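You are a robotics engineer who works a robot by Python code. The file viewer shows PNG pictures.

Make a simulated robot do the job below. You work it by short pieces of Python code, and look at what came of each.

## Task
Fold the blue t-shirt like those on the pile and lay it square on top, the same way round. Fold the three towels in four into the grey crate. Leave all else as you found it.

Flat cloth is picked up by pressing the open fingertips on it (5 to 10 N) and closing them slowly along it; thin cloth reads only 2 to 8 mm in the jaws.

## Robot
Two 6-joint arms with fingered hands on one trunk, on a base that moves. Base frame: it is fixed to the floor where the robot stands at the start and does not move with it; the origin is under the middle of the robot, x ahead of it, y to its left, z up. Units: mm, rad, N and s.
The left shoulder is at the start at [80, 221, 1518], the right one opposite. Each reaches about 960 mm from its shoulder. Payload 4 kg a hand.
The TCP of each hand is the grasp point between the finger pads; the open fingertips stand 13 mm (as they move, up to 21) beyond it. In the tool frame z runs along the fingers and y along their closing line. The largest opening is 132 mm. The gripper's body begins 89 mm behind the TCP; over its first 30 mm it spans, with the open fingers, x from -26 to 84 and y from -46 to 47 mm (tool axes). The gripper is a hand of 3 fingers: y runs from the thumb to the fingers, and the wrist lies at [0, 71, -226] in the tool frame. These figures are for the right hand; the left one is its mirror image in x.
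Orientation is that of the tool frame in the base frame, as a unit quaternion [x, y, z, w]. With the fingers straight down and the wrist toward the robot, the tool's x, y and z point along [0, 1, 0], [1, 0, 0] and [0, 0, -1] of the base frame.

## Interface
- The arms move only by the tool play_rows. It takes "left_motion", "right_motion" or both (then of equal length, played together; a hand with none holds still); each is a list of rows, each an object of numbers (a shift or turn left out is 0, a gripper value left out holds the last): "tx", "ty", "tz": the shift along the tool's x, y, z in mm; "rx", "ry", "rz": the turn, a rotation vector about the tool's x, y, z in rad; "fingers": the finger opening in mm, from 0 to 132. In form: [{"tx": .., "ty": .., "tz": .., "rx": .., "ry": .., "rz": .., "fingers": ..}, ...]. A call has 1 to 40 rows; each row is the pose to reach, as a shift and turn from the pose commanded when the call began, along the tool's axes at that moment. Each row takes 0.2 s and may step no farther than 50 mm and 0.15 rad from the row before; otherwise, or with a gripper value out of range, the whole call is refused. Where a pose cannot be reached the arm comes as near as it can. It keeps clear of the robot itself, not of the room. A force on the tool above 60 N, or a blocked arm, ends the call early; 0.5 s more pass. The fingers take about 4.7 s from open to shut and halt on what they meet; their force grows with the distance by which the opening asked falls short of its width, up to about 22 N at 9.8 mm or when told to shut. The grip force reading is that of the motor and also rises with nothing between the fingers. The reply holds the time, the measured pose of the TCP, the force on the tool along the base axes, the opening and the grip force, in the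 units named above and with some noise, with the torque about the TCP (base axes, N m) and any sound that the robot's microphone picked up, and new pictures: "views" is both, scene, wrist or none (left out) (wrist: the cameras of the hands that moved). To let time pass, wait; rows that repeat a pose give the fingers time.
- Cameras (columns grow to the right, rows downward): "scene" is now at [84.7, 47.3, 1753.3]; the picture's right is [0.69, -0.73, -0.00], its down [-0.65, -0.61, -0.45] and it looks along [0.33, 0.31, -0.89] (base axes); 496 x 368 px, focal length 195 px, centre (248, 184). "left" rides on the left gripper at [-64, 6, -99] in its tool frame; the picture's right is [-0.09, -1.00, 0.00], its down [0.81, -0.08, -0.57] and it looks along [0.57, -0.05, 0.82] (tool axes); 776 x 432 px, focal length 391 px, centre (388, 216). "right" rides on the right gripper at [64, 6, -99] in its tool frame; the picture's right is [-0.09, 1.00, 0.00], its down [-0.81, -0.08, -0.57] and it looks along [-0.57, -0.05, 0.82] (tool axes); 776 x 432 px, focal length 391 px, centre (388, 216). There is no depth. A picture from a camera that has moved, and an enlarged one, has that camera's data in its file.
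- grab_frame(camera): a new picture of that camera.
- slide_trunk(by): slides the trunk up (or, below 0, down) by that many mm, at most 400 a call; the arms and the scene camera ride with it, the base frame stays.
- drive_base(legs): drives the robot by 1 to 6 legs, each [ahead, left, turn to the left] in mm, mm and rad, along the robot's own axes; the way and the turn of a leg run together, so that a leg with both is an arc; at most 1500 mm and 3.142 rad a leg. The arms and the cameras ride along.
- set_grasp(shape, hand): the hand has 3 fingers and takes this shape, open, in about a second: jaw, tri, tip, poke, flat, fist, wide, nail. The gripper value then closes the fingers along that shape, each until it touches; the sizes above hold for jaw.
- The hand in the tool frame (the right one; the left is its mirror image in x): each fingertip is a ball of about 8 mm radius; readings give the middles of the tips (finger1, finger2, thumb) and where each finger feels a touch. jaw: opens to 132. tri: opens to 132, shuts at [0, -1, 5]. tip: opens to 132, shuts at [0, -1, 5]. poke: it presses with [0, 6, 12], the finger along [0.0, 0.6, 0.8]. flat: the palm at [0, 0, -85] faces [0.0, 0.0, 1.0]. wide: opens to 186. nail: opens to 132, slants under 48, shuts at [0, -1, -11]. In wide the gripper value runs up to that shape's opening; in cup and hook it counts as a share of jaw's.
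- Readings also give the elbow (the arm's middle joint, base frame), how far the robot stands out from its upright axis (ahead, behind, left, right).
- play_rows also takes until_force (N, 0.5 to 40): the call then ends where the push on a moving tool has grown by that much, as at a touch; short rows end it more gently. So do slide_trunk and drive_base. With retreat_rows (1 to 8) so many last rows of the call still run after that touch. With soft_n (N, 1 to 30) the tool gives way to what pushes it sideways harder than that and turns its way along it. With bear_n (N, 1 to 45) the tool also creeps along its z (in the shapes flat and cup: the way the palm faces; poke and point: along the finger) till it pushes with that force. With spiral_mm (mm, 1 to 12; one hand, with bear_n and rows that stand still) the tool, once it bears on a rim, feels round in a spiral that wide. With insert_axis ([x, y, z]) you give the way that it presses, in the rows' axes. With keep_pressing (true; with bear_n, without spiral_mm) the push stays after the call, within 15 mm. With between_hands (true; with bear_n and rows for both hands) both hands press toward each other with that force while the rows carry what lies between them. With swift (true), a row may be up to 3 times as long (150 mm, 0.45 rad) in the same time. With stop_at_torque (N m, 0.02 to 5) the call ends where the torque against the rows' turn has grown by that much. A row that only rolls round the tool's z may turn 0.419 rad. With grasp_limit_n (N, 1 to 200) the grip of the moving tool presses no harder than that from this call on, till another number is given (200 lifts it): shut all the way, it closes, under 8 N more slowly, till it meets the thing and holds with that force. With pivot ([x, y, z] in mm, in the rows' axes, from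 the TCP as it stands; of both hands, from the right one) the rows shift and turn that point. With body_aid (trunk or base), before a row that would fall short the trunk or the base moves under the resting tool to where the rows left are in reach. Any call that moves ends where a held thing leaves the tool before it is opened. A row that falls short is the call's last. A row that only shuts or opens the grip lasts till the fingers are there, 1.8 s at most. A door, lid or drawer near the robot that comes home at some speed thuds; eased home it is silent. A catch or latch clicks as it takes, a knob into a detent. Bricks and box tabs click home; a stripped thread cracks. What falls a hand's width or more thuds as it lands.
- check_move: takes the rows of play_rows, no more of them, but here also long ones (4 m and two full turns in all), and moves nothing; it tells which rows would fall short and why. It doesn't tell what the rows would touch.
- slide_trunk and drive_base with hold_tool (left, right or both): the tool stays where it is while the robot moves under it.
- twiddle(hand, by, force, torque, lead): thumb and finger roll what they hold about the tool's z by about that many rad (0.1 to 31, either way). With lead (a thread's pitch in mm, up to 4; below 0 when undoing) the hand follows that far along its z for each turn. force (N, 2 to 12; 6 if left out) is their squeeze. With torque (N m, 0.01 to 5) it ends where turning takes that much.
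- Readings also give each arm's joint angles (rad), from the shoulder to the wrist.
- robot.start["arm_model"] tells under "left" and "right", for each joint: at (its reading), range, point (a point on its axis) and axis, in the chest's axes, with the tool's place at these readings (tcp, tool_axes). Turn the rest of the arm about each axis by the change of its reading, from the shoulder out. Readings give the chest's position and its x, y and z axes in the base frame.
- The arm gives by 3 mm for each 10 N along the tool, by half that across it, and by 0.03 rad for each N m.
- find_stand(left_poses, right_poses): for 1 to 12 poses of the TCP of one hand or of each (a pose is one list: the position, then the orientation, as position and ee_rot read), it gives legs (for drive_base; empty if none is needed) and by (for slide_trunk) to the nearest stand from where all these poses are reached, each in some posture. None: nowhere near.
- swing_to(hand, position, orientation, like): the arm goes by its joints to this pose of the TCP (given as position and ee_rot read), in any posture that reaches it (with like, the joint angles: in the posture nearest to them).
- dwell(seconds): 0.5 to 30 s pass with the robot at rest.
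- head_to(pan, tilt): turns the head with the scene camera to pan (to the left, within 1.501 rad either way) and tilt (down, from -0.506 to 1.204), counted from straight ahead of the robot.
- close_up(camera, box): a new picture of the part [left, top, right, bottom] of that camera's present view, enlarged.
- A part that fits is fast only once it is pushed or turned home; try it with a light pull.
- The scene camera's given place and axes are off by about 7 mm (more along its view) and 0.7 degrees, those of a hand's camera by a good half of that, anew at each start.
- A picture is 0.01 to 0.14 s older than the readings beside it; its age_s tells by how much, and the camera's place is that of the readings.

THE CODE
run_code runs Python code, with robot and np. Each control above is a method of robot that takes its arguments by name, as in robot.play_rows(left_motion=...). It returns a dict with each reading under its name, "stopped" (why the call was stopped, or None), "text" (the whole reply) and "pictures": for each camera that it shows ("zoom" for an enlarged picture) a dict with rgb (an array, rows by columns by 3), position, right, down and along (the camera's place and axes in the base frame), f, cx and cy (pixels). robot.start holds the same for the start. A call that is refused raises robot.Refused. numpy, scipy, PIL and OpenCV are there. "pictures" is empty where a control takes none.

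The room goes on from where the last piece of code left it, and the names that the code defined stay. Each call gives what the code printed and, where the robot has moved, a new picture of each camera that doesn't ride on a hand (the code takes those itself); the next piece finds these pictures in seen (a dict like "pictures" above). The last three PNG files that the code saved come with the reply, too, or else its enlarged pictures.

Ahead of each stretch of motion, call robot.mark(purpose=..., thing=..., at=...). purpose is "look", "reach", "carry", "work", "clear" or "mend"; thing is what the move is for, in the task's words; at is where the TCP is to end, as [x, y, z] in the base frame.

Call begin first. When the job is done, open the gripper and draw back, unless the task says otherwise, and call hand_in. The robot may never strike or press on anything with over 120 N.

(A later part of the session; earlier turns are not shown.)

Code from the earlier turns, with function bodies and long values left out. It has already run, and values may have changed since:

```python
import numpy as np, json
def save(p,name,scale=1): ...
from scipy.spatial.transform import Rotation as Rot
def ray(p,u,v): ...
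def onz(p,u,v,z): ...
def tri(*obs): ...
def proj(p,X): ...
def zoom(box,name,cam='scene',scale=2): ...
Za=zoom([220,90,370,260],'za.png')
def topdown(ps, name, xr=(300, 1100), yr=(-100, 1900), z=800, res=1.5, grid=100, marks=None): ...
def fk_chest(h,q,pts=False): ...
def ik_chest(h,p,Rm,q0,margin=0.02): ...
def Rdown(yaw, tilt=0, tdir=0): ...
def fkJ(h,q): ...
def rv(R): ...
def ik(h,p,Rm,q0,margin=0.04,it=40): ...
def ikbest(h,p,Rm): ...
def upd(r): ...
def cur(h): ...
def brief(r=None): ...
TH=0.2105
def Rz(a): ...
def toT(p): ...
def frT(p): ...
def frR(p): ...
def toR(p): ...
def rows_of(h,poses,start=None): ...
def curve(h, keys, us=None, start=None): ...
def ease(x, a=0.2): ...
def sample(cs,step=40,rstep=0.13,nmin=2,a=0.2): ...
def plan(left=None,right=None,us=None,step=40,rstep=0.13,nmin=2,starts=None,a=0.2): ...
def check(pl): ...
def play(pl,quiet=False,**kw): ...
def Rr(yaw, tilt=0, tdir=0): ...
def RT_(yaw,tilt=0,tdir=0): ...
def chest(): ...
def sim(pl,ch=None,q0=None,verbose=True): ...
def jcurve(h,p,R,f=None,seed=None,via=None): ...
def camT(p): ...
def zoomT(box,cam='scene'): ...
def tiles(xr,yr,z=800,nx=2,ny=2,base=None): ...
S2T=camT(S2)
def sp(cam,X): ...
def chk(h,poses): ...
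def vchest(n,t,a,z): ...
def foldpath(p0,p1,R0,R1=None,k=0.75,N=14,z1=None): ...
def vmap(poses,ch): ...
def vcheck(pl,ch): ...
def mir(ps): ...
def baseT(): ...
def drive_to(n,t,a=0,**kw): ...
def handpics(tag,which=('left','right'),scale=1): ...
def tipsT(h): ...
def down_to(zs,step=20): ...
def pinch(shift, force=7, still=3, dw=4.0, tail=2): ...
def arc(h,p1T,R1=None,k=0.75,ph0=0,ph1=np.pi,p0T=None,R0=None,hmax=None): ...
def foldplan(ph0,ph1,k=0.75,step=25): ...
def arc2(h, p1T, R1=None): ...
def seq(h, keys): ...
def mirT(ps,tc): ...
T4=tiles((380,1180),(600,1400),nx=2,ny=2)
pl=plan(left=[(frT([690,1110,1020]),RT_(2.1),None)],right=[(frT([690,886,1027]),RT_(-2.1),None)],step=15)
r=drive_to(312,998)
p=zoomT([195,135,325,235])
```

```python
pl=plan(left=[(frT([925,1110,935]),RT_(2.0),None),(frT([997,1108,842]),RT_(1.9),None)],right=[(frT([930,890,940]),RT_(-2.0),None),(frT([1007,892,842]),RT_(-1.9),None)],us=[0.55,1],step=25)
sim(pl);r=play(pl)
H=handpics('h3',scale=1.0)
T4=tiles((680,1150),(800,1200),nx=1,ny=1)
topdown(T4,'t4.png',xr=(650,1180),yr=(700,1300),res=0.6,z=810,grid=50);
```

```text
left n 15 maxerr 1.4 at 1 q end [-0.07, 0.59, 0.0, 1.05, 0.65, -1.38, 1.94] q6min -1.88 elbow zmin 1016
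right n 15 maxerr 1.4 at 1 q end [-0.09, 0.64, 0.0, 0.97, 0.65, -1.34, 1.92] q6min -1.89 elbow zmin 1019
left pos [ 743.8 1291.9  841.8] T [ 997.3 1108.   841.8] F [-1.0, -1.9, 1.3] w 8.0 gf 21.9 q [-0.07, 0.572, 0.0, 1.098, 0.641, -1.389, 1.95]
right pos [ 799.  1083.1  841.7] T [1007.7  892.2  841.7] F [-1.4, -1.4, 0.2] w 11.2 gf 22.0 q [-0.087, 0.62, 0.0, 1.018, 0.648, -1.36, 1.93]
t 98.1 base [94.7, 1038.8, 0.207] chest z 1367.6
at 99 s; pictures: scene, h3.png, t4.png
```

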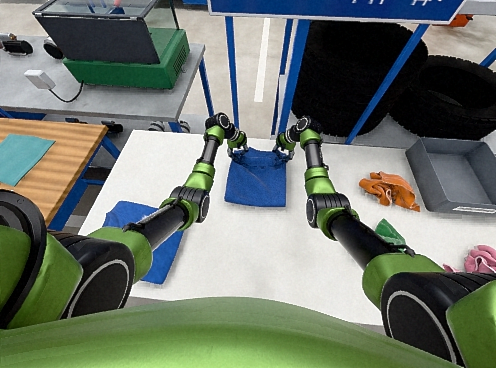

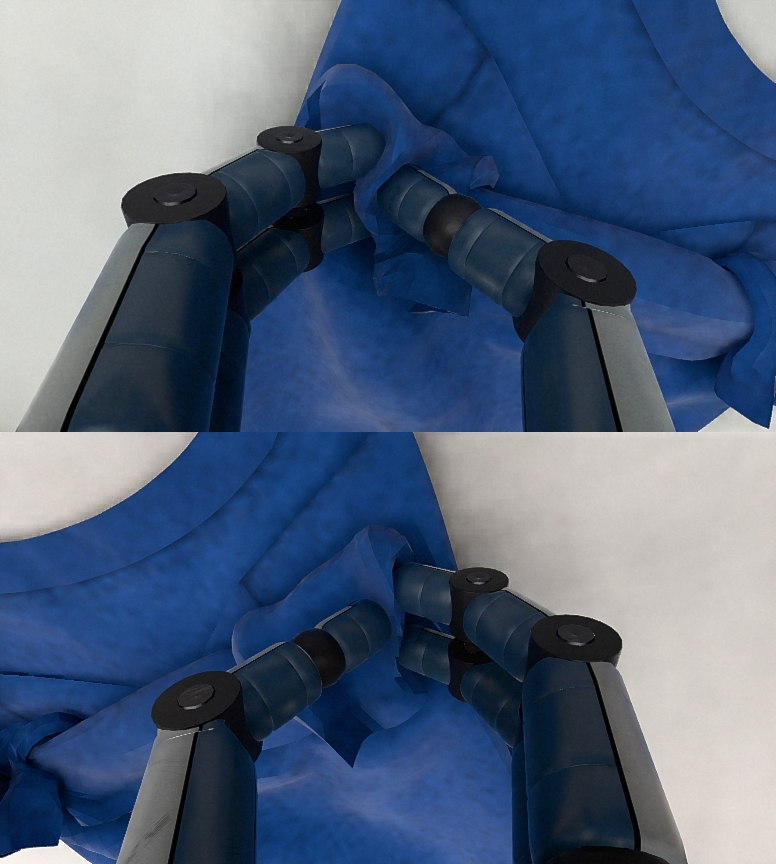

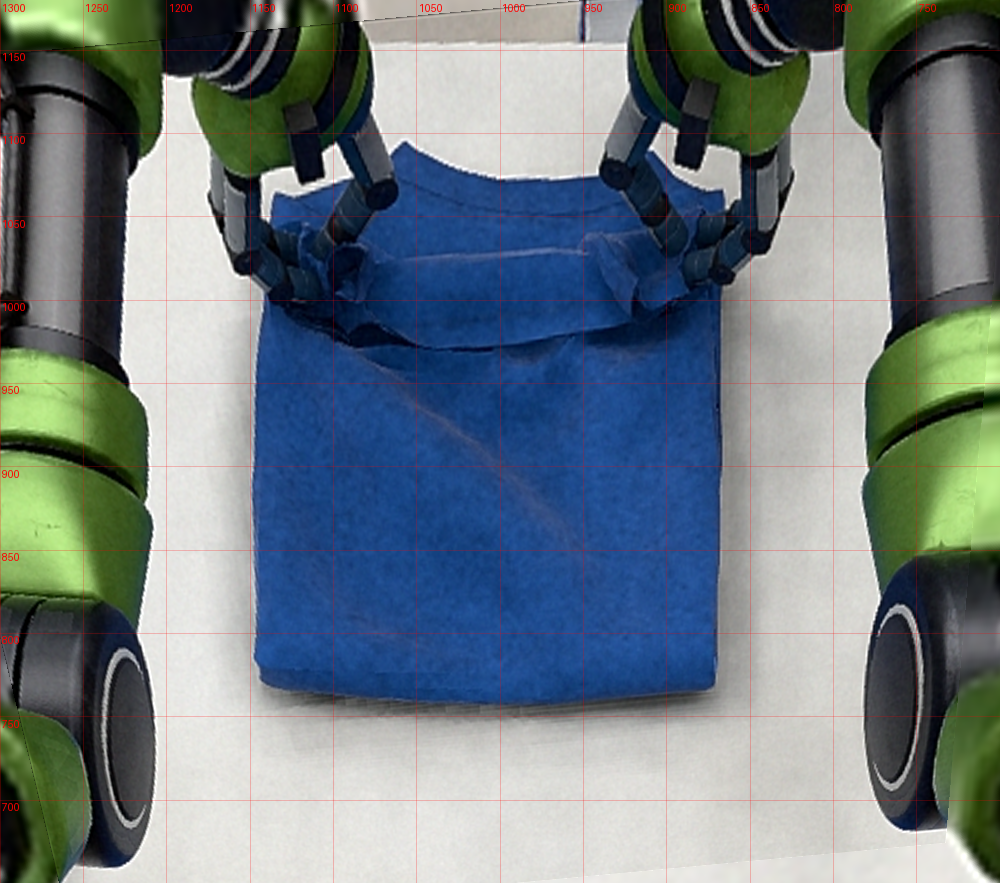

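```python
pl={'left':seq('left',[([980,1105,848],None,None,2),([970,1104,835],None,None,2),([968,1100,834],None,40,6)]),
    'right':seq('right',[([990,892,848],None,None,2),([980,893,835],None,None,2),([978,897,834],None,40,6)])}
r=play(pl)
H=handpics('h3',scale=1.0)
T4=tiles((680,1150),(800,1200),nx=1,ny=1)
topdown(T4,'t4.png',xr=(650,1180),yr=(700,1300),res=0.6,z=810,grid=50);
```

```text
left pos [ 717.  1277.9  833.4] T [ 968.2 1099.9  833.4] F [-0.1, -1.7, 1.1] w 37.4 gf 5.3 q [-0.089, 0.48, 0.0, 1.225, 0.634, -1.405, 1.986]
right pos [ 769.2 1081.5  834. ] T [978.2 896.9 834. ] F [0.2, -1.3, 0.4] w 36.8 gf 3.4 q [-0.099, 0.525, 0.0, 1.154, 0.639, -1.389, 1.969]
t 102.8 base [94.7, 1038.8, 0.207] chest z 1367.6
at 103 s; pictures: scene, h3.png, t4.png
```

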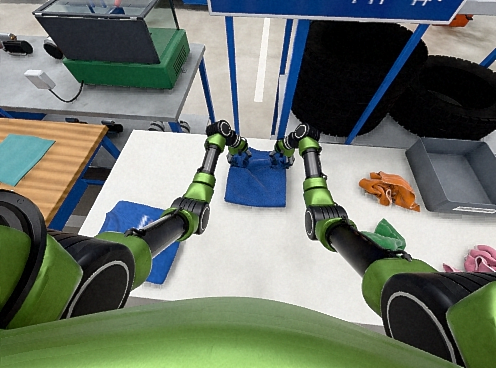

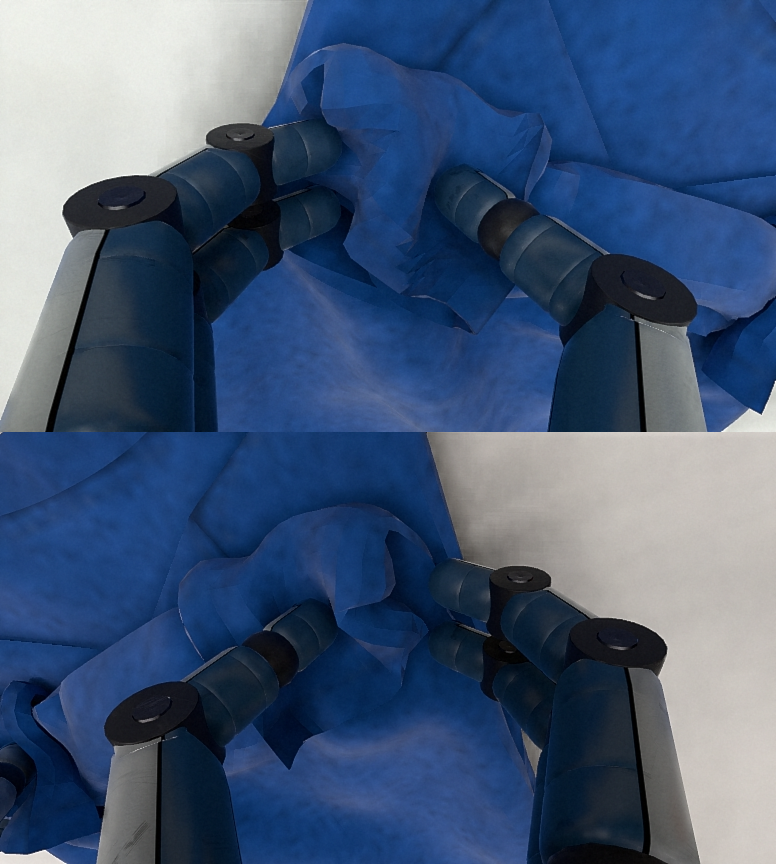

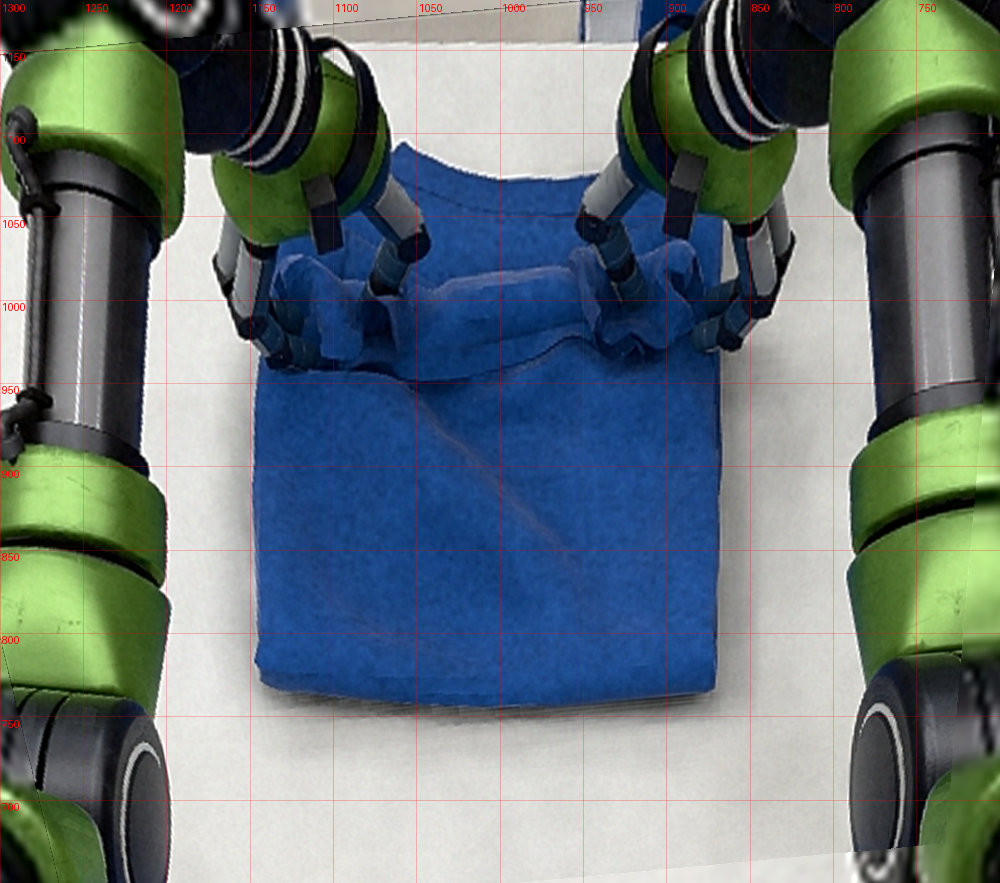

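```python
pl={'left':seq('left',[([1025,1098,832],RT_(1.9,0.08),None,5),([1085,1098,829],RT_(1.95,0.28),None,6)]),
    'right':seq('right',[([1032,903,832],RT_(-1.9,0.08),None,5),([1090,903,829],RT_(-1.95,0.28),None,6)])}
sim(pl);t=check(pl);print(t)
robot.mark(purpose='work',thing='smooth the hem of the blue t-shirt',at=frT([1085,1098,829]).tolist())
r=play(pl)
H=handpics('h3',scale=1.0)
T4=tiles((680,1150),(800,1200),nx=1,ny=1)
topdown(T4,'t4.png',xr=(650,1180),yr=(700,1300),res=0.6,z=810,grid=50);
```

```text
left n 11 maxerr 1.2 at 0 q end [-0.08, 0.7, 0.0, 0.78, 0.73, -0.99, 1.68] q6min -1.37 elbow zmin 1061
right n 11 maxerr 1.2 at 0 q end [-0.1, 0.74, 0.0, 0.71, 0.74, -0.96, 1.67] q6min -1.35 elbow zmin 1071
every row is in reach
left fingertips at the last pose, as now bent (base frame): [[831.0, 1325.0, 825.0], [813.0, 1311.0, 819.0], [846.0, 1280.0, 828.0]]
right fingertips at the last pose, as now bent (base frame): [[887.0, 1087.0, 826.0], [864.0, 1091.0, 819.0], [882.0, 1136.0, 828.0]]
left pos [ 831.4 1300.7  829.2] T [1084.8 1098.3  829.2] F [-1.8, -3.1, 3.1] w 29.7 gf 0.2 q [-0.084, 0.686, 0.0, 0.82, 0.717, -1.014, 1.709]
right pos [ 877.3 1110.4  829.7] T [1090.   902.6  829.7] F [-1.8, -1.4, 0.7] w 30.4 gf 0.9 q [-0.106, 0.714, 0.0, 0.77, 0.719, -0.979, 1.693]
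t 106.2 base [94.7, 1038.8, 0.207] chest z 1367.6
at 106 s; pictures: scene, h3.png, t4.png
```

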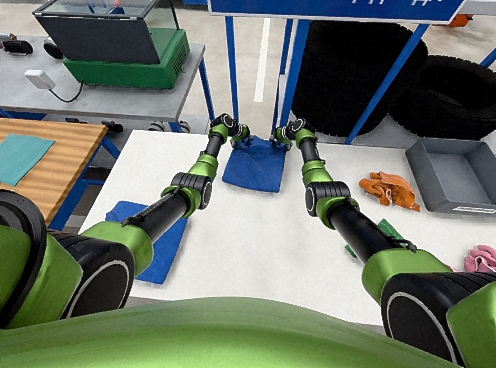

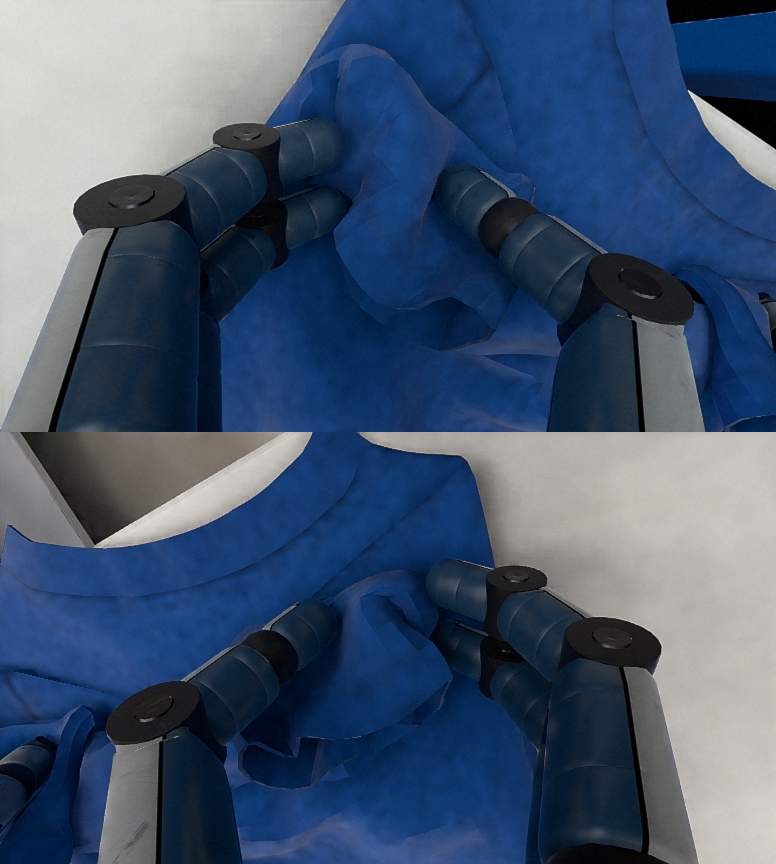

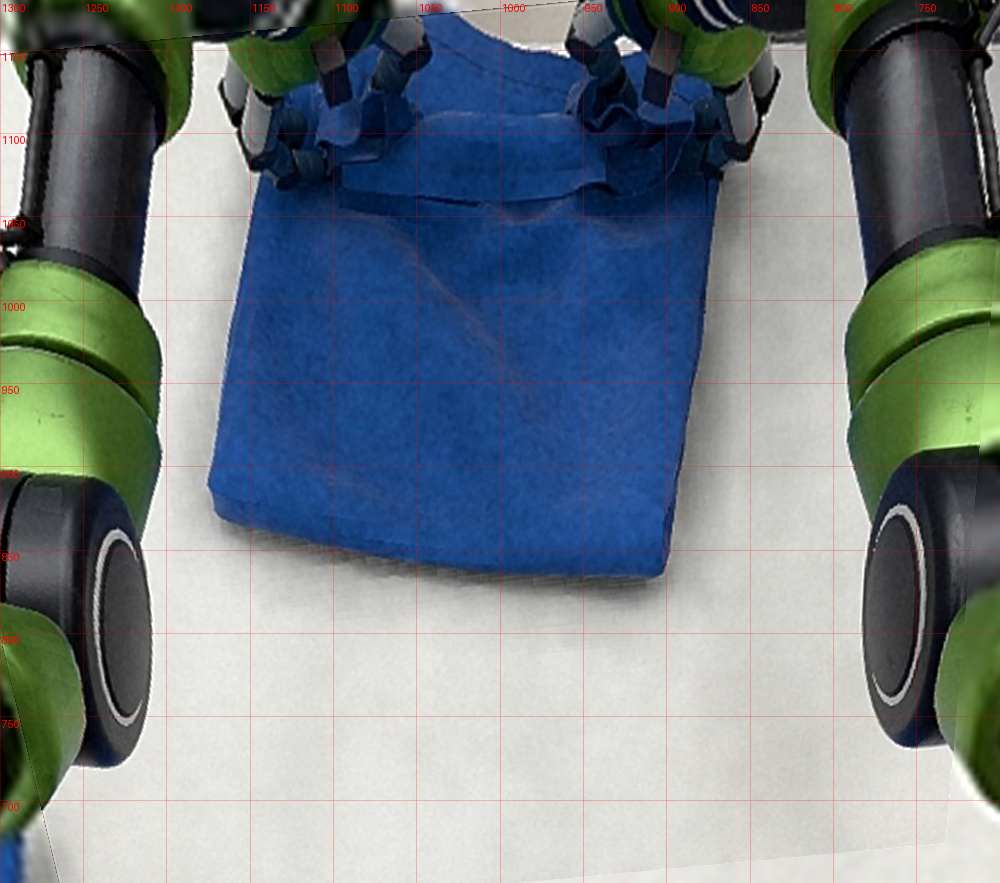

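```python
robot.mark(purpose='mend',thing='blue t-shirt that slid forward',at=frT([905,1125,880]).tolist())
pl=plan(left=[(frT([1072,1100,865]),RT_(1.95,0.25),45),(frT([1010,1115,890]),RT_(2.2,0.1),45),(frT([915,1125,880]),RT_(2.6),45)],
        right=[(frT([1076,902,865]),RT_(-1.95,0.25),45),(frT([1000,905,890]),RT_(-1.7,0.1),45),(frT([890,930,880]),RT_(-1.25),45)],us=[0.25,0.55,1],step=30)
sim(pl);t=check(pl);print(t)
r=play(pl)
H=handpics('h3',scale=1.0)
T4=tiles((780,1200),(800,1250),nx=1,ny=1)
topdown(T4,'t4.png',xr=(700,1230),yr=(700,1300),res=0.6,z=810,grid=50);
```

```text
left n 13 maxerr 1.2 at 7 q end [-0.11, 0.26, 0.0, 1.68, 0.28, -1.3, 2.73] q6min -1.31 elbow zmin 1016
right n 13 maxerr 1.2 at 8 q end [-0.17, 0.43, 0.0, 1.43, 0.73, -1.89, 1.65] q6min -1.89 elbow zmin 1043
every row is in reach
left fingertips at the last pose, as now bent (base frame): [[644.0, 1309.0, 874.0], [637.0, 1286.0, 874.0], [683.0, 1283.0, 875.0]]
right fingertips at the last pose, as now bent (base frame): [[697.0, 1083.0, 874.0], [676.0, 1071.0, 874.0], [663.0, 1118.0, 876.0]]
left pos [ 660.1 1291.   878.8] T [ 915.3 1124.6  878.8] F [0.1, -2.0, 1.2] w 45.8 gf 0.1 q [-0.115, 0.251, 0.0, 1.7, 0.279, -1.3, 2.738]
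right pos [ 675.6 1095.4  879.5] T [889.6 930.1 879.5] F [0.2, -1.2, -0.3] w 44.8 gf 0.0 q [-0.169, 0.419, 0.0, 1.456, 0.738, -1.895, 1.649]
t 109.5 base [94.7, 1038.8, 0.207] chest z 1367.6
at 110 s; pictures: scene, h3.png, t4.png
```

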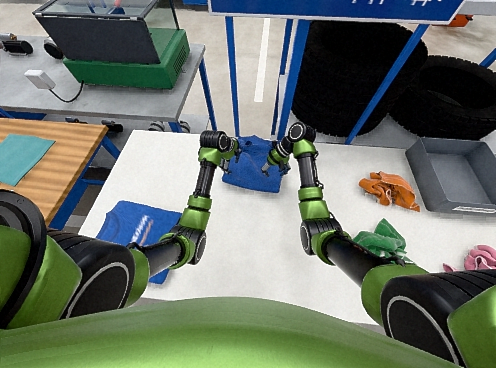

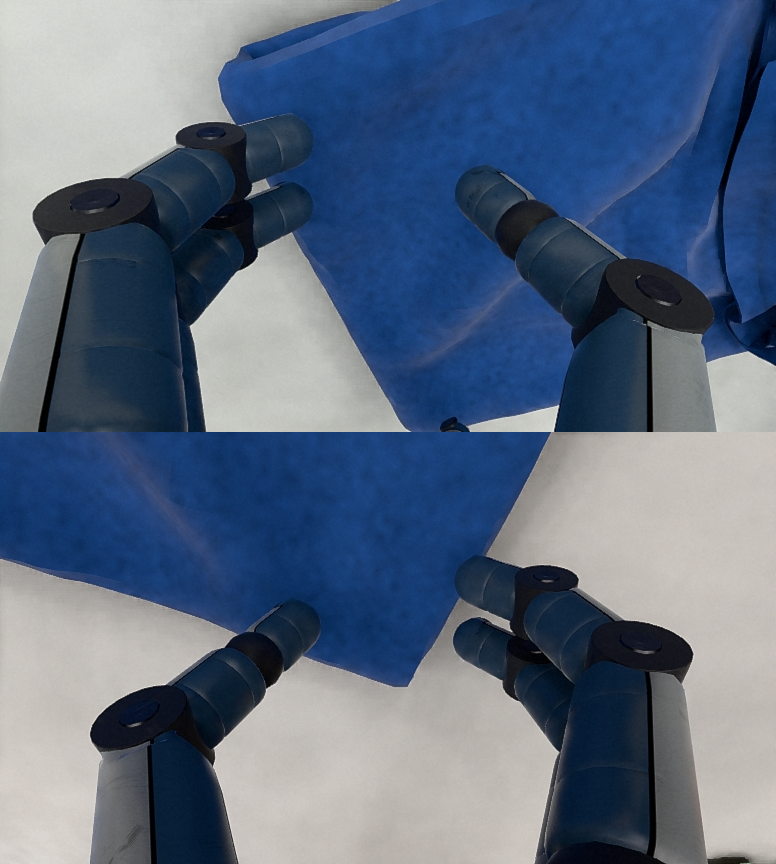

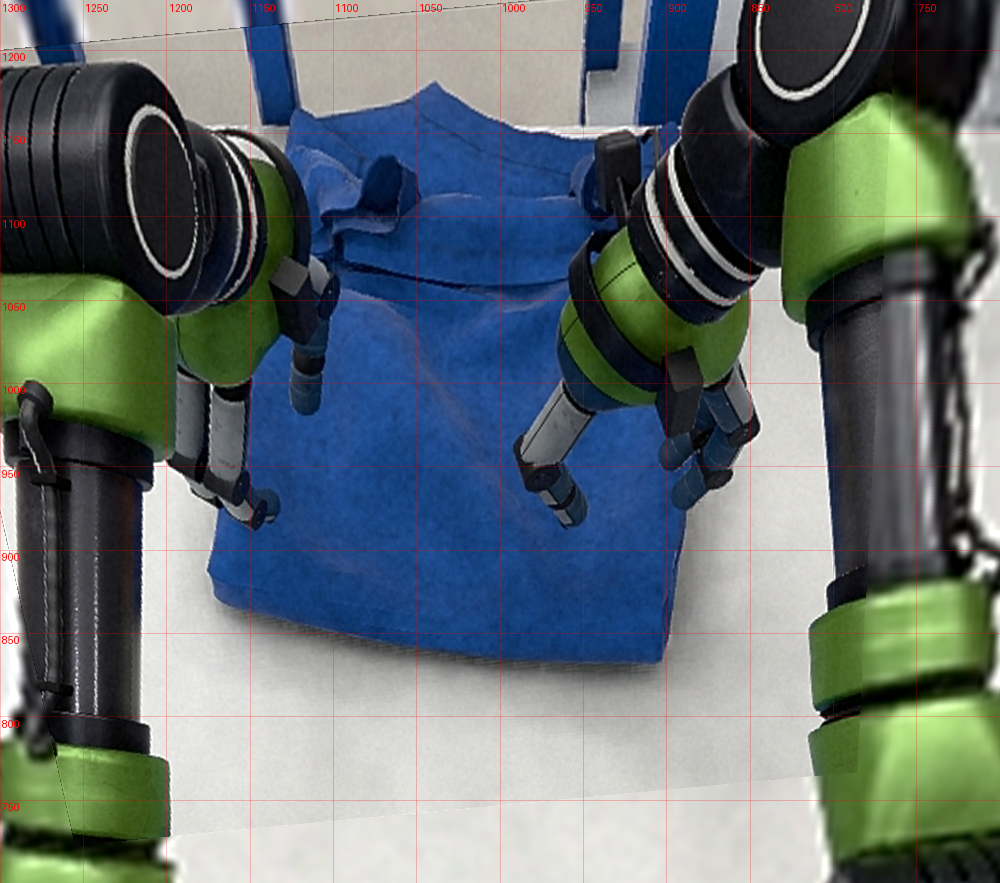

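```python
def slide_curves(contacts,cen0,cen1,dth,z,rot_pow=1.4):
    cs={}
    for h,(p,yaw) in contacts.items():
        def fn(u,p=np.array(p,float),yaw=yaw):
            a=dth*u**rot_pow;c=np.array(cen0)+(np.array(cen1)-np.array(cen0))*u
            q=c+Rz(a)[:2,:2]@(p-np.array(cen0));return frT([q[0],q[1],z]),RT_(yaw+a),None
        cs[h]=fn
    return cs
con={'left':([918,1110],2.6),'right':([886,945],-1.05)}
pl0=plan(left=[(frT([918,1110,836]),RT_(2.6),40)],right=[(frT([886,945,836]),RT_(-1.05),40)],step=20,rstep=0.1)
res=sim(pl0)
pl1=sample(slide_curves(con,[1010,1006],[730,890],-1.2,828),16,0.08)
sim(pl1,q0={h:res[h][1][-1] for h in res})
print(check({h:pl0[h]+pl1[h] for h in pl0}))
for h in pl1: print(toT(pl1[h][-1][0]))
```

```text
left n 3 maxerr 1.3 at 0 q end [-0.14, 0.25, 0.0, 1.57, 0.27, -1.17, 2.73] q6min -1.26 elbow zmin 1015
right n 3 maxerr 1.3 at 1 q end [-0.21, 0.46, 0.0, 1.26, 0.69, -1.89, 1.42] q6min -1.89 elbow zmin 1044
left n 25 maxerr 1.3 at 23 q end [-0.31, 0.15, 0.0, 1.67, 0.69, -1.68, 1.85] q6min -1.68 elbow zmin 997
right n 25 maxerr 1.3 at 1 q end [-0.67, -0.35, 0.0, 2.18, 0.16, -1.15, 2.9] q6min -1.89 elbow zmin 991
every row is in reach
left fingertips at the last pose, as now bent (base frame): [[575.0, 1187.0, 822.0], [551.0, 1187.0, 822.0], [565.0, 1126.0, 823.0]]
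right fingertips at the last pose, as now bent (base frame): [[406.0, 1060.0, 823.0], [385.0, 1071.0, 823.0], [423.0, 1121.0, 824.0]]
[ 793.6 1013.4  828. ]
[628.2 983.5 828. ]
at 110 s; pictures: scene
```

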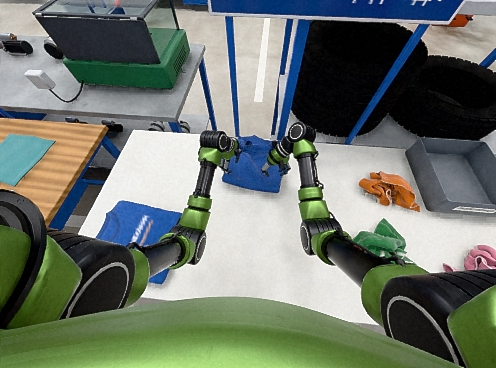

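```python
robot.mark(purpose='carry',thing='folded blue t-shirt',at=frT([794,1013,826]).tolist())
pl0=plan(left=[(frT([918,1110,831]),RT_(2.6),40)],right=[(frT([886,945,831]),RT_(-1.05),40)],step=20,rstep=0.1)
r=play(pl0)
def slide_play(cs,u0,u1,force=5,still=4,step=16):
    sub={h:(lambda s,c=c:c(u0+(u1-u0)*s)) for h,c in cs.items()}
    pl=sample(sub,step,0.08)
    for h in pl:
        p0,R0=cur(h)
        pl[h]=[(p0,R0,None)]*still+[(np.r_[p[:2],p0[2]],R,None) for p,R,f in pl[h]]
    return play(pl,bear_n=force)
SC=slide_curves(con,[1010,1006],[730,890],-1.2,828)
r=slide_play(SC,0,0.5)
T4=tiles((550,1150),(650,1250),nx=1,ny=1)
topdown(T4,'t4.png',xr=(500,1200),yr=(550,1350),res=0.8,z=810,grid=50);
```

```text
left pos [ 665.  1277.3  830.8] T [ 917.2 1110.2  830.8] F [-0.1, -1.6, 2.2] w 41.3 gf 0.0 q [-0.15, 0.239, 0.0, 1.576, 0.262, -1.164, 2.731]
right pos [ 668.8 1109.6  830.9] T [885.9 945.4 830.9] F [-1.0, -1.2, 0.9] w 40.6 gf 0.1 q [-0.204, 0.443, 0.0, 1.274, 0.7, -1.888, 1.415]
t 110.9 base [94.7, 1038.8, 0.207] chest z 1367.6
left pos [ 588.7 1232.1  823.9] T [ 833.2 1081.9  823.9] F [-0.1, -0.7, 3.0] w 40.6 gf 0.1 q [-0.187, 0.08, 0.0, 1.758, 0.49, -1.34, 2.347]
right pos [ 517.4 1079.7  823.1] T [731.6 947.8 823.1] F [1.0, -1.2, 4.5] w 40.6 gf 0.0 q [-0.293, -0.049, 0.0, 1.901, 0.674, -1.648, 1.913]
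t 115.2 base [94.7, 1038.8, 0.207] chest z 1367.6
at 116 s; pictures: scene, t4.png
```

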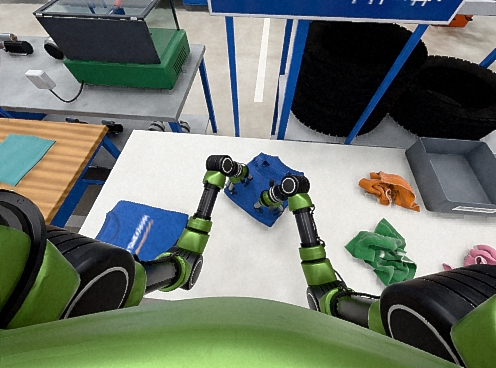

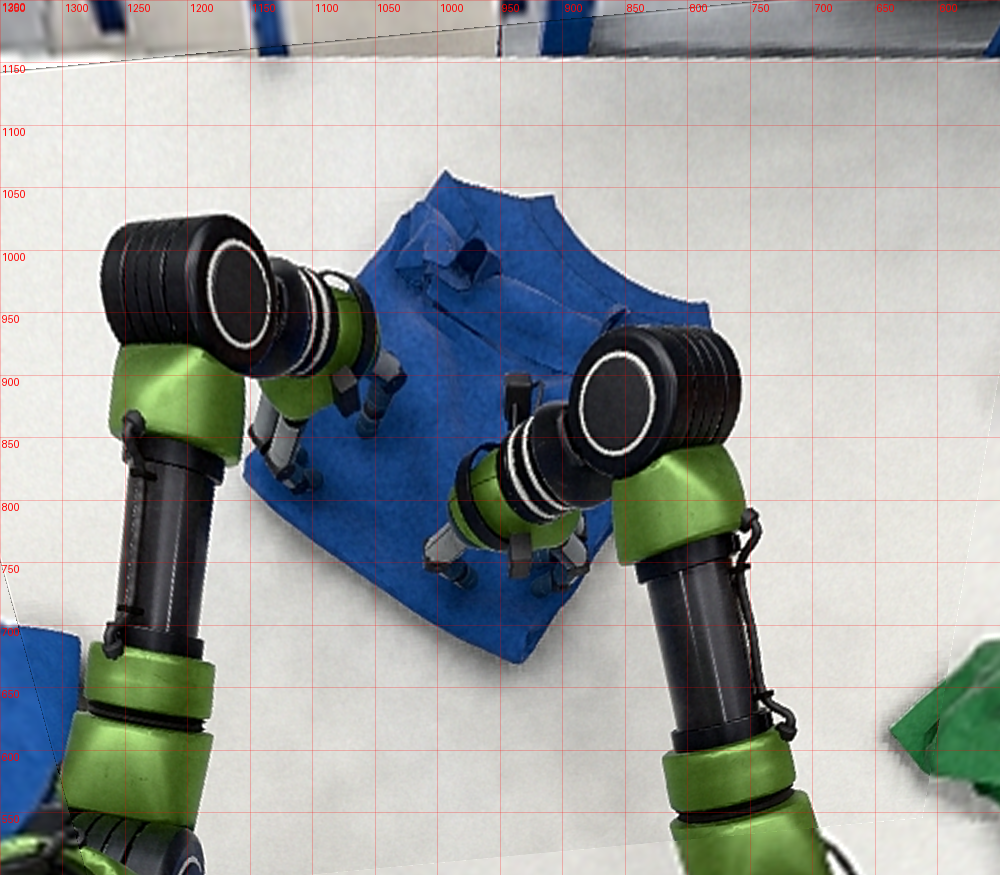

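```python
r=slide_play(SC,0.5,1.0,still=1)
pl=plan(left=[(frT([797,1022,848]),RT_(1.5),None),(frT([802,1040,858]),RT_(1.74),None)],right=[(frT([622,988,848]),RT_(-2.05),None),(frT([598,1005,858]),RT_(-1.4),None)],us=[0.35,1],step=20,rstep=0.14)
sim(pl);r=play(pl)
H=handpics('h3',scale=1.3)
T4=tiles((500,950),(650,1150),nx=1,ny=1)
topdown(T4,'t4.png',xr=(450,1000),yr=(550,1250),res=0.65,z=810,grid=50);
```

```text
left pos [ 563.9 1156.9  822.6] T [ 793.2 1013.5  822.6] F [-0.4, 0.7, 4.7] w 39.5 gf 0.0 q [-0.311, 0.145, 0.0, 1.672, 0.691, -1.665, 1.838]
right pos [ 409.  1092.7  822.7] T [628.3 983.1 822.7] F [1.4, -1.6, 5.4] w 38.8 gf 0.0 q [-0.672, -0.356, 0.0, 2.171, 0.157, -1.134, 2.901]
t 120.1 base [94.7, 1038.8, 0.207] chest z 1367.7
left n 11 maxerr 1.4 at 4 q end [-0.26, 0.12, 0.0, 1.81, 0.62, -1.59, 2.12] q6min -1.68 elbow zmin 1000
right n 11 maxerr 1.4 at 0 q end [-0.63, -0.26, 0.0, 2.19, 0.62, -1.59, 2.15] q6min -1.59 elbow zmin 995
left pos [ 567.4 1184.6  856.3] T [ 802.4 1039.9  856.3] F [-0.3, -2.3, 0.0] w 39.9 gf 0.0 q [-0.258, 0.108, 0.0, 1.817, 0.627, -1.585, 2.129]
right pos [ 374.8 1107.4  856.1] T [ 597.9 1004.6  856.1] F [-0.4, -1.3, 0.8] w 39.2 gf 0.0 q [-0.628, -0.271, 0.0, 2.203, 0.62, -1.578, 2.143]
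t 123.2 base [94.7, 1038.8, 0.207] chest z 1367.7
at 123 s; pictures: scene, h3.png, t4.png
```

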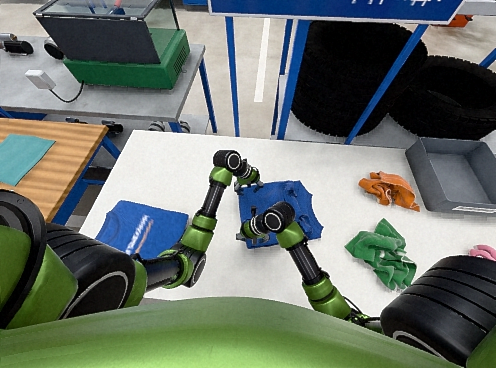

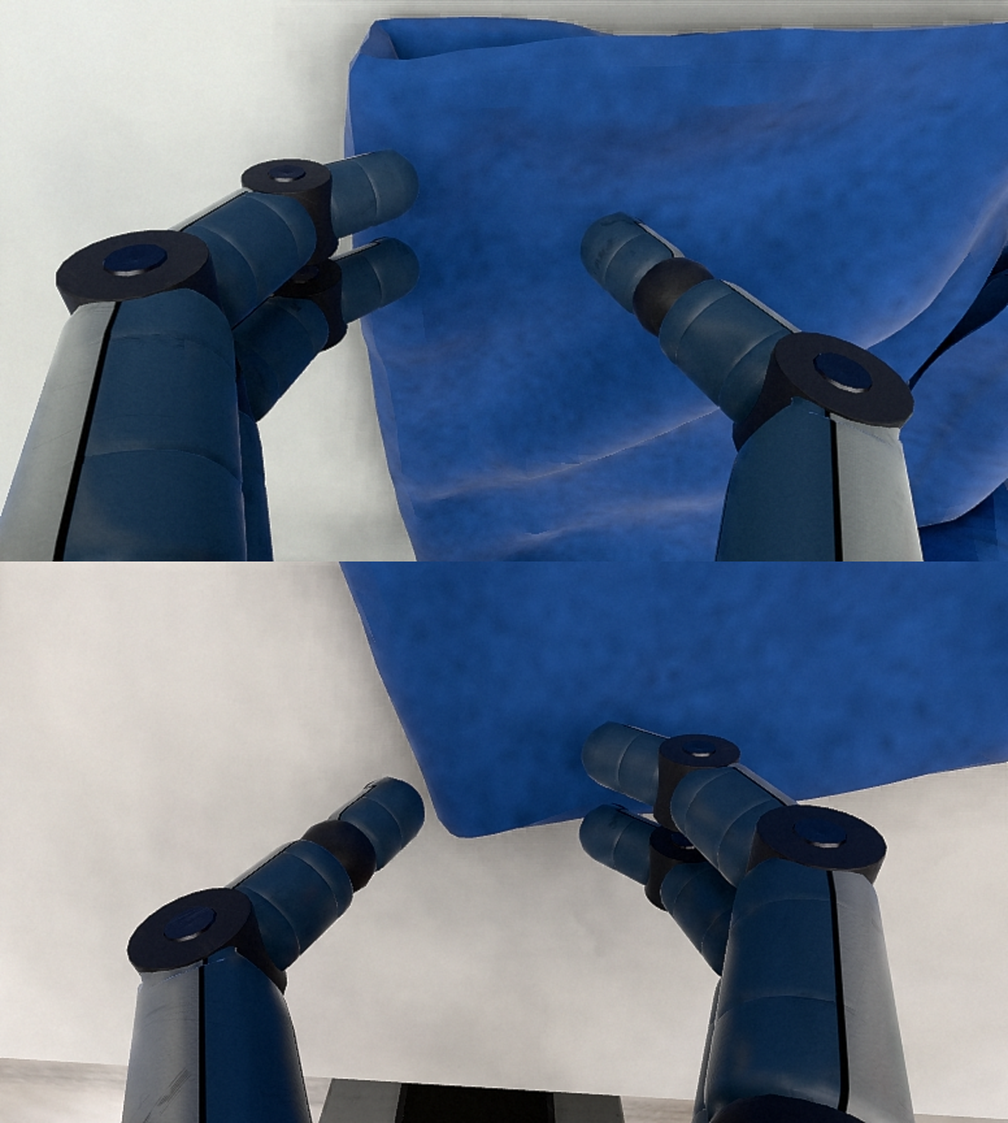

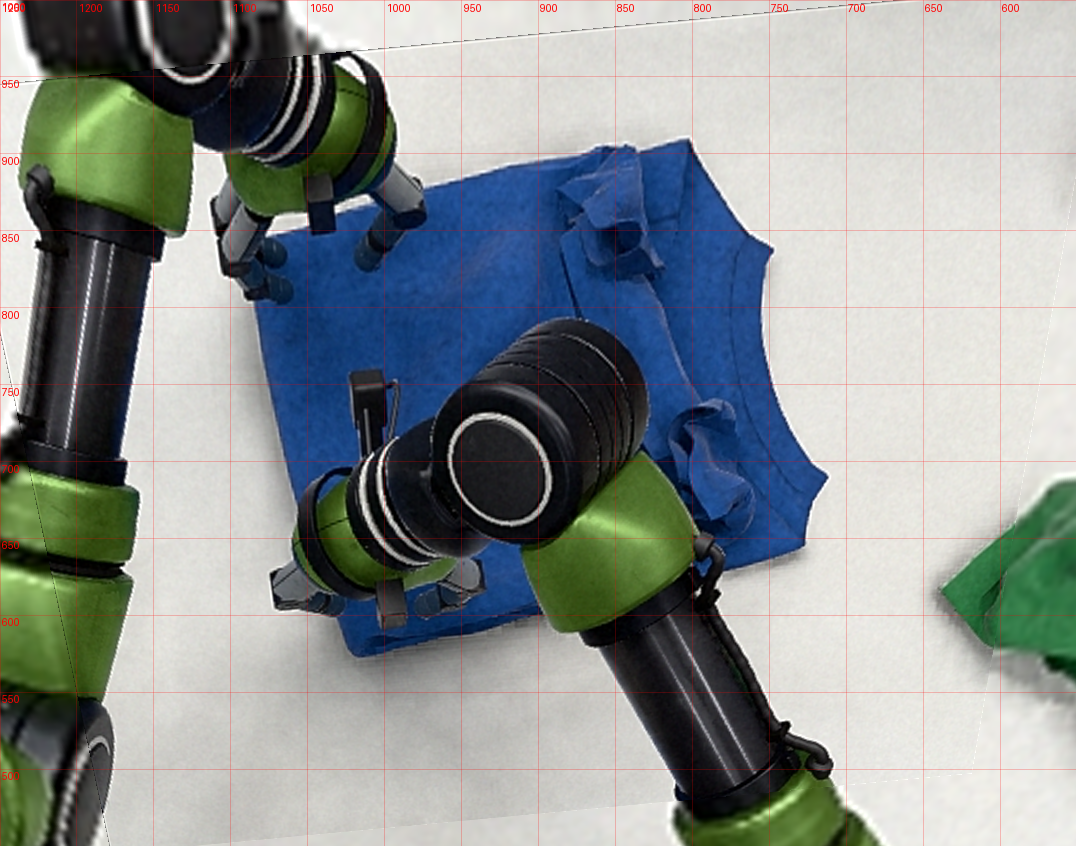

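```python
for uv in [(348,100),(372,380),(415,558),(370,22),(700,33)]: print('L',onz(H['left'],uv[0]/1.3,uv[1]/1.3,812))
for uv in [(340,563),(420,780),(452,836),(560,822),(900,780)]: print('R',onz(H['right'],uv[0]/1.3,uv[1]/1.3-432,812))
# lay-down reach study: pile axis azimuth 84.3 deg
az=np.radians(84.3);ax=np.array([np.cos(az),np.sin(az),0]);lat=np.array([ax[1],-ax[0],0])
Cp=np.array([549,1293,0.])
for n0,t0,zc in [(150,1400,1588),(150,1480,1588),(100,1450,1588),(50,1450,1588),(150,1450,1518)]:
  for tilt in (0,0.4):
    pl={}
    for h,sg,yaw in(('left',1,az),('right',-1,az-np.pi)):
        pl[h]=[(frT(Cp+ax*d+lat*sg*107+[0,0,z]),RT_(yaw,tl,az),None) for d,z,tl in[(380,1200,0),(300,1150,0),(200,1050,tilt/2),(100,950,tilt),(20,860,tilt)]]
    res=sim(pl,vchest(n0,t0,0,zc),{'left':[0,0.3,0,1.8,0.6,-1.6,1.8],'right':[-0.6,0,0,2,0.5,-1.6,2.2]},verbose=False)
    print(n0,t0,zc,tilt,{h:np.round(res[h][0]).tolist() for h in res})
```

```text
L [ 813.8 1087.2  812. ]
L [ 704.8 1068.1  812. ]
L [ 566.3 1028.   812. ]
L [ 834.8 1083.5  812. ]
L [ 854.4 1001.6  812. ]
R [ 642.6 1049.3  812. ]
R [ 583.7 1030.9  812. ]
R [ 563.  1020.5  812. ]
R [571.5 984.8 812. ]
R [595.4 880.8 812. ]
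150 1400 1588 0 {'left': [77.0, 22.0, 0.0, 0.0, 0.0], 'right': [0.0, 0.0, 0.0, 0.0, 0.0]}
150 1400 1588 0.4 {'left': [77.0, 22.0, 0.0, 0.0, 14.0], 'right': [0.0, 0.0, 0.0, 0.0, 0.0]}
150 1480 1588 0 {'left': [47.0, 0.0, 0.0, 0.0, 23.0], 'right': [0.0, 0.0, 0.0, 0.0, 0.0]}
150 1480 1588 0.4 {'left': [47.0, 0.0, 0.0, 0.0, 57.0], 'right': [0.0, 0.0, 0.0, 0.0, 0.0]}
100 1450 1588 0 {'left': [40.0, 0.0, 0.0, 0.0, 45.0], 'right': [0.0, 0.0, 0.0, 0.0, 0.0]}
100 1450 1588 0.4 {'left': [40.0, 0.0, 0.0, 0.0, 70.0], 'right': [0.0, 0.0, 0.0, 0.0, 0.0]}
50 1450 1588 0 {'left': [18.0, 0.0, 0.0, 0.0, 74.0], 'right': [0.0, 0.0, 0.0, 0.0, 0.0]}
50 1450 1588 0.4 {'left': [18.0, 0.0, 0.0, 18.0, 96.0], 'right': [0.0, 0.0, 0.0, 0.0, 0.0]}
150 1450 1518 0 {'left': [94.0, 41.0, 0.0, 0.0, 0.0], 'right': [0.0, 0.0, 0.0, 0.0, 0.0]}
150 1450 1518 0.4 {'left': [94.0, 41.0, 0.0, 0.0, 0.0], 'right': [0.0, 0.0, 0.0, 0.0, 0.0]}
at 123 s; pictures: none, as the robot has not moved
```

```python
def Rpk(h,az,ta=0,tb=0):
    # closing along azimuth az; ta: fingers lean toward az; tb: fingers lean toward az-90deg
    yaw=az if h=='left' else az-np.pi
    R=Rdown(yaw,ta,az);axv=np.cross([0,0,-1.],[np.cos(az-np.pi/2),np.sin(az-np.pi/2),0])
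    return Rz(TH)@Rot.from_rotvec(axv*tb).as_matrix()@R
sd={'left':[0,0.3,0,1.8,0.6,-1.6,1.8],'right':[-0.6,0,0,2,0.5,-1.6,2.2]}
for n0,t0 in [(150,1450),(150,1530),(180,1500),(120,1520)]:
  for ta,tb in [(-0.22,0),(-0.22,0.15),(0,0.25),(-0.1,0.2)]:
    pl={h:[(frT(Cp+ax*d+lat*sg*107+[0,0,z]),Rpk(h,az,ta*k,tb*k),None) for d,z,k in[(390,1200,1),(330,1165,1),(280,1120,0.8),(200,1050,0.4),(100,950,0),(20,860,0)]] for h,sg in(('left',1),('right',-1))}
    res=sim(pl,vchest(n0,t0,0,1588),sd,verbose=False)
    print(n0,t0,ta,tb,{h:np.round(res[h][0]).tolist() for h in res},res['left'][1][0,5].round(2))
# lift at the pick place
az0=np.radians(103.5)
for ta,tb in [(-0.22,0),(-0.22,0.2),(-0.22,0.3)]:
    pl={'left':[(frT([808,1070,z]),Rpk('left',az0,ta,tb*k),None) for z,k in((820,0),(880,.4),(930,.7),(980,1))],'right':[(frT([598,1020,z]),Rpk('right',az0,ta,tb*k),None) for z,k in((820,0),(880,.4),(930,.7),(980,1))]}
    res=sim(pl,verbose=False);print(ta,tb,{h:(np.round(res[h][0]).tolist(),res[h][1][:,5].round(2).tolist()) for h in res})
```

```text
150 1450 -0.22 0 {'left': [50.0, 12.0, 0.0, 0.0, 0.0, 9.0], 'right': [0.0, 0.0, 0.0, 0.0, 0.0, 0.0]} -1.99
150 1450 -0.22 0.15 {'left': [32.0, 0.0, 0.0, 0.0, 0.0, 9.0], 'right': [0.0, 0.0, 0.0, 0.0, 0.0, 0.0]} -1.99
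150 1450 0 0.25 {'left': [19.0, 0.0, 0.0, 0.0, 0.0, 9.0], 'right': [0.0, 0.0, 0.0, 0.0, 0.0, 0.0]} -1.99
150 1450 -0.1 0.2 {'left': [27.0, 0.0, 0.0, 0.0, 0.0, 9.0], 'right': [0.0, 0.0, 0.0, 0.0, 0.0, 0.0]} -1.99
150 1530 -0.22 0 {'left': [15.0, 0.0, 0.0, 0.0, 0.0, 51.0], 'right': [0.0, 0.0, 0.0, 0.0, 0.0, 0.0]} -1.99
150 1530 -0.22 0.15 {'left': [0.0, 0.0, 0.0, 0.0, 0.0, 51.0], 'right': [0.0, 0.0, 0.0, 0.0, 0.0, 0.0]} -1.97
150 1530 0 0.25 {'left': [0.0, 0.0, 0.0, 0.0, 0.0, 51.0], 'right': [0.0, 0.0, 0.0, 0.0, 0.0, 0.0]} -1.95
150 1530 -0.1 0.2 {'left': [0.0, 0.0, 0.0, 0.0, 0.0, 51.0], 'right': [0.0, 0.0, 0.0, 0.0, 0.0, 0.0]} -1.97
180 1500 -0.22 0 {'left': [36.0, 0.0, 0.0, 0.0, 0.0, 15.0], 'right': [0.0, 0.0, 0.0, 0.0, 0.0, 0.0]} -1.99
180 1500 -0.22 0.15 {'left': [17.0, 0.0, 0.0, 0.0, 0.0, 15.0], 'right': [0.0, 0.0, 0.0, 0.0, 0.0, 0.0]} -1.99
180 1500 0 0.25 {'left': [6.0, 0.0, 0.0, 0.0, 0.0, 15.0], 'right': [0.0, 0.0, 0.0, 0.0, 0.0, 0.0]} -1.99
180 1500 -0.1 0.2 {'left': [13.0, 0.0, 0.0, 0.0, 0.0, 15.0], 'right': [0.0, 0.0, 0.0, 0.0, 0.0, 0.0]} -1.99
120 1520 -0.22 0 {'left': [12.0, 0.0, 0.0, 0.0, 0.0, 64.0], 'right': [0.0, 0.0, 0.0, 0.0, 0.0, 0.0]} -1.99
120 1520 -0.22 0.15 {'left': [0.0, 0.0, 0.0, 0.0, 0.0, 64.0], 'right': [0.0, 0.0, 0.0, 0.0, 0.0, 0.0]} -1.97
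120 1520 0 0.25 {'left': [0.0, 0.0, 0.0, 0.0, 0.0, 64.0], 'right': [0.0, 0.0, 0.0, 0.0, 0.0, 0.0]} -1.93
120 1520 -0.1 0.2 {'left': [0.0, 0.0, 0.0, 0.0, 0.0, 64.0], 'right': [0.0, 0.0, 0.0, 0.0, 0.0, 0.0]} -1.96
-0.22 0 {'left': ([1.0, 1.0, 1.0, 1.0], [-1.44, -1.56, -1.65, -1.75]), 'right': ([1.0, 1.0, 1.0, 23.0], [-1.59, -1.76, -1.91, -1.99])}
-0.22 0.2 {'left': ([1.0, 1.0, 1.0, 1.0], [-1.44, -1.51, -1.57, -1.64]), 'right': ([1.0, 1.0, 1.0, 1.0], [-1.59, -1.69, -1.8, -1.91])}
-0.22 0.3 {'left': ([1.0, 1.0, 1.0, 1.0], [-1.44, -1.48, -1.52, -1.57]), 'right': ([1.0, 1.0, 1.0, 1.0], [-1.59, -1.66, -1.73, -1.82])}
at 123 s; pictures: none, as the robot has not moved
```

```python
print('leg foot',onz(S2T,445/2.5,631/2.5,0),onz(S2T,457/2.5,625/2.5,0),'right leg',onz(camT(Za),398/2,703/2,0))
a0=np.array([np.cos(az0),np.sin(az0),0]);b0=np.array([a0[1],-a0[0],0])
crL=np.array([812,1086,0.]);crR=np.array([597,1035,0.])
tL=crL-a0*8+[0,0,820];tR=crR-a0*8+[0,0,820]
robot.mark(purpose='reach',thing='crease of the folded blue t-shirt',at=frT(tL).tolist())
pl=plan(left=[(frT(tL+[0,0,24]),Rpk('left',az0,-0.2),44),(frT(tL+[0,0,3]),Rpk('left',az0,-0.2),44)],right=[(frT(tR+[0,0,24]),Rpk('right',az0,-0.2),44),(frT(tR+[0,0,3]),Rpk('right',az0,-0.2),44)],us=[0.6,1],step=14)
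sim(pl);r=play(pl)
for h in('left','right'):print(h,tipsT(h))
H=handpics('h1',scale=1.3)
```

```text
leg foot [ 405.1 1713.8    0. ] [ 428.7 1677.7    0. ] right leg [394.  -27.9   0. ]
left n 8 maxerr 1.4 at 7 q end [-0.07, 0.05, 0.0, 1.73, 0.85, -1.47, 1.93] q6min -1.58 elbow zmin 996
right n 8 maxerr 1.4 at 3 q end [-0.81, -0.16, 0.0, 2.04, 0.42, -1.59, 2.21] q6min -1.65 elbow zmin 991
left pos [ 570.9 1224.9  822.6] T [ 814.2 1078.6  822.6] F [-0.5, -3.2, 1.6] w 43.8 gf 0.1 q [-0.07, 0.04, 0.0, 1.747, 0.843, -1.473, 1.93]
right pos [ 370.8 1130.3  822.7] T [ 598.8 1027.9  822.7] F [-0.5, -0.4, 0.0] w 44.4 gf 0.0 q [-0.82, -0.171, 0.0, 2.047, 0.414, -1.585, 2.215]
t 125.4 base [94.7, 1038.8, 0.207] chest z 1367.7
left [[ 819.5 1108.1  812.1]
 [ 795.4 1103.5  811.9]
 [ 820.9 1047.9  825.2]]
right [[ 617.  1000.5  823.8]
 [ 594.7  996.   824. ]
 [ 591.8 1056.8  813.3]]
at 125 s; pictures: scene, h1.png
```

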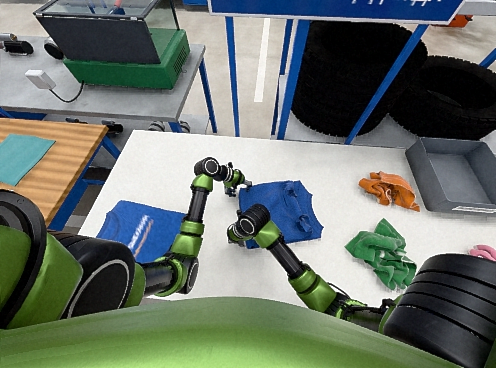

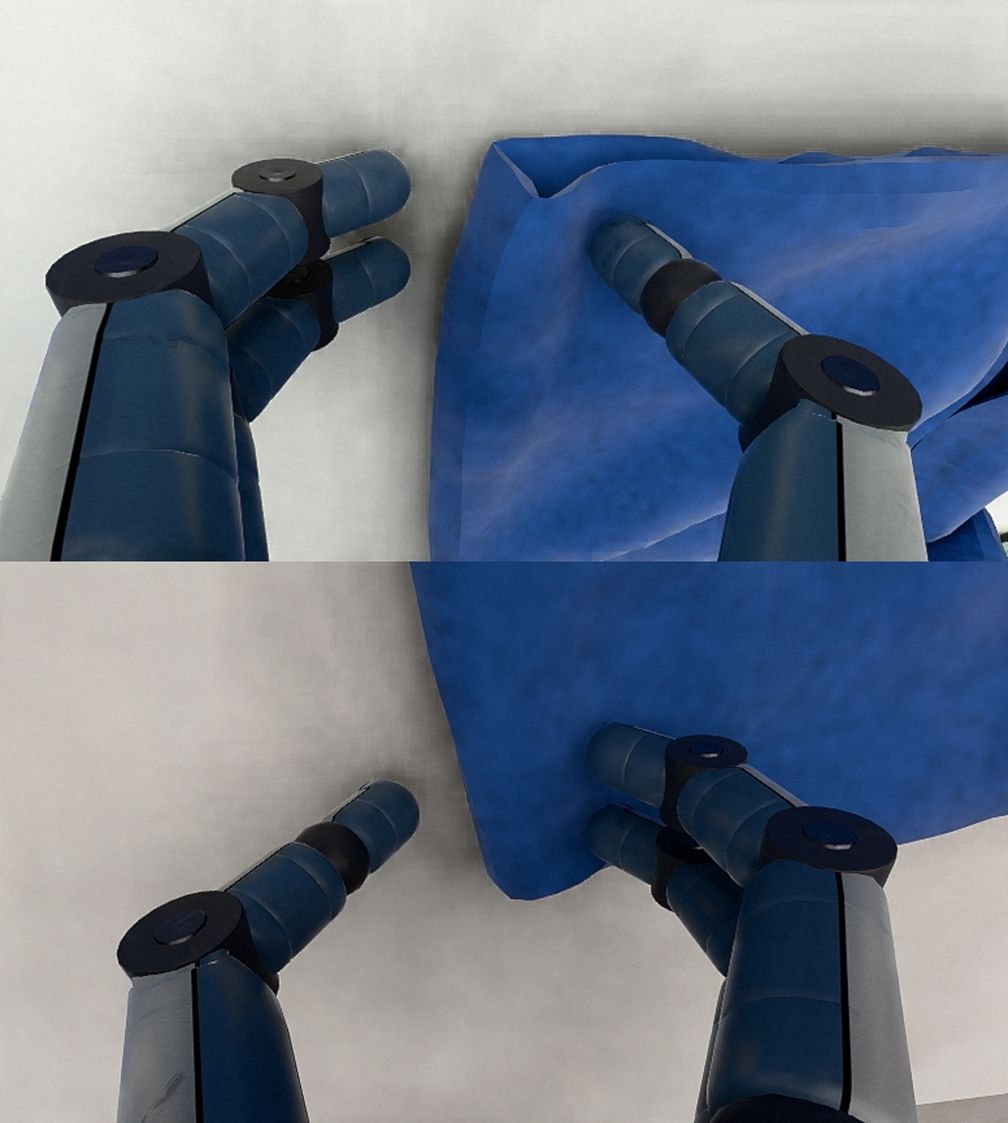

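```python
r=pinch({'left':-1.0,'right':1.0},force=6)
H=handpics('h2',scale=1.3)
```

```text
left pos [ 579.9 1206.1  816.4] T [ 819.1 1058.3  816.4] F [-1.9, -1.7, 6.3] w 15.7 gf 22.0 q [-0.119, 0.058, 0.0, 1.707, 0.833, -1.422, 1.946]
right pos [ 379.8 1112.3  819.4] T [ 603.8 1008.4  819.4] F [-1.7, 1.3, 5.3] w 15.7 gf 22.0 q [-0.763, -0.201, 0.0, 2.063, 0.431, -1.593, 2.157]
t 129.9 base [94.7, 1038.8, 0.207] chest z 1367.7
at 130 s; pictures: scene, h2.png
```

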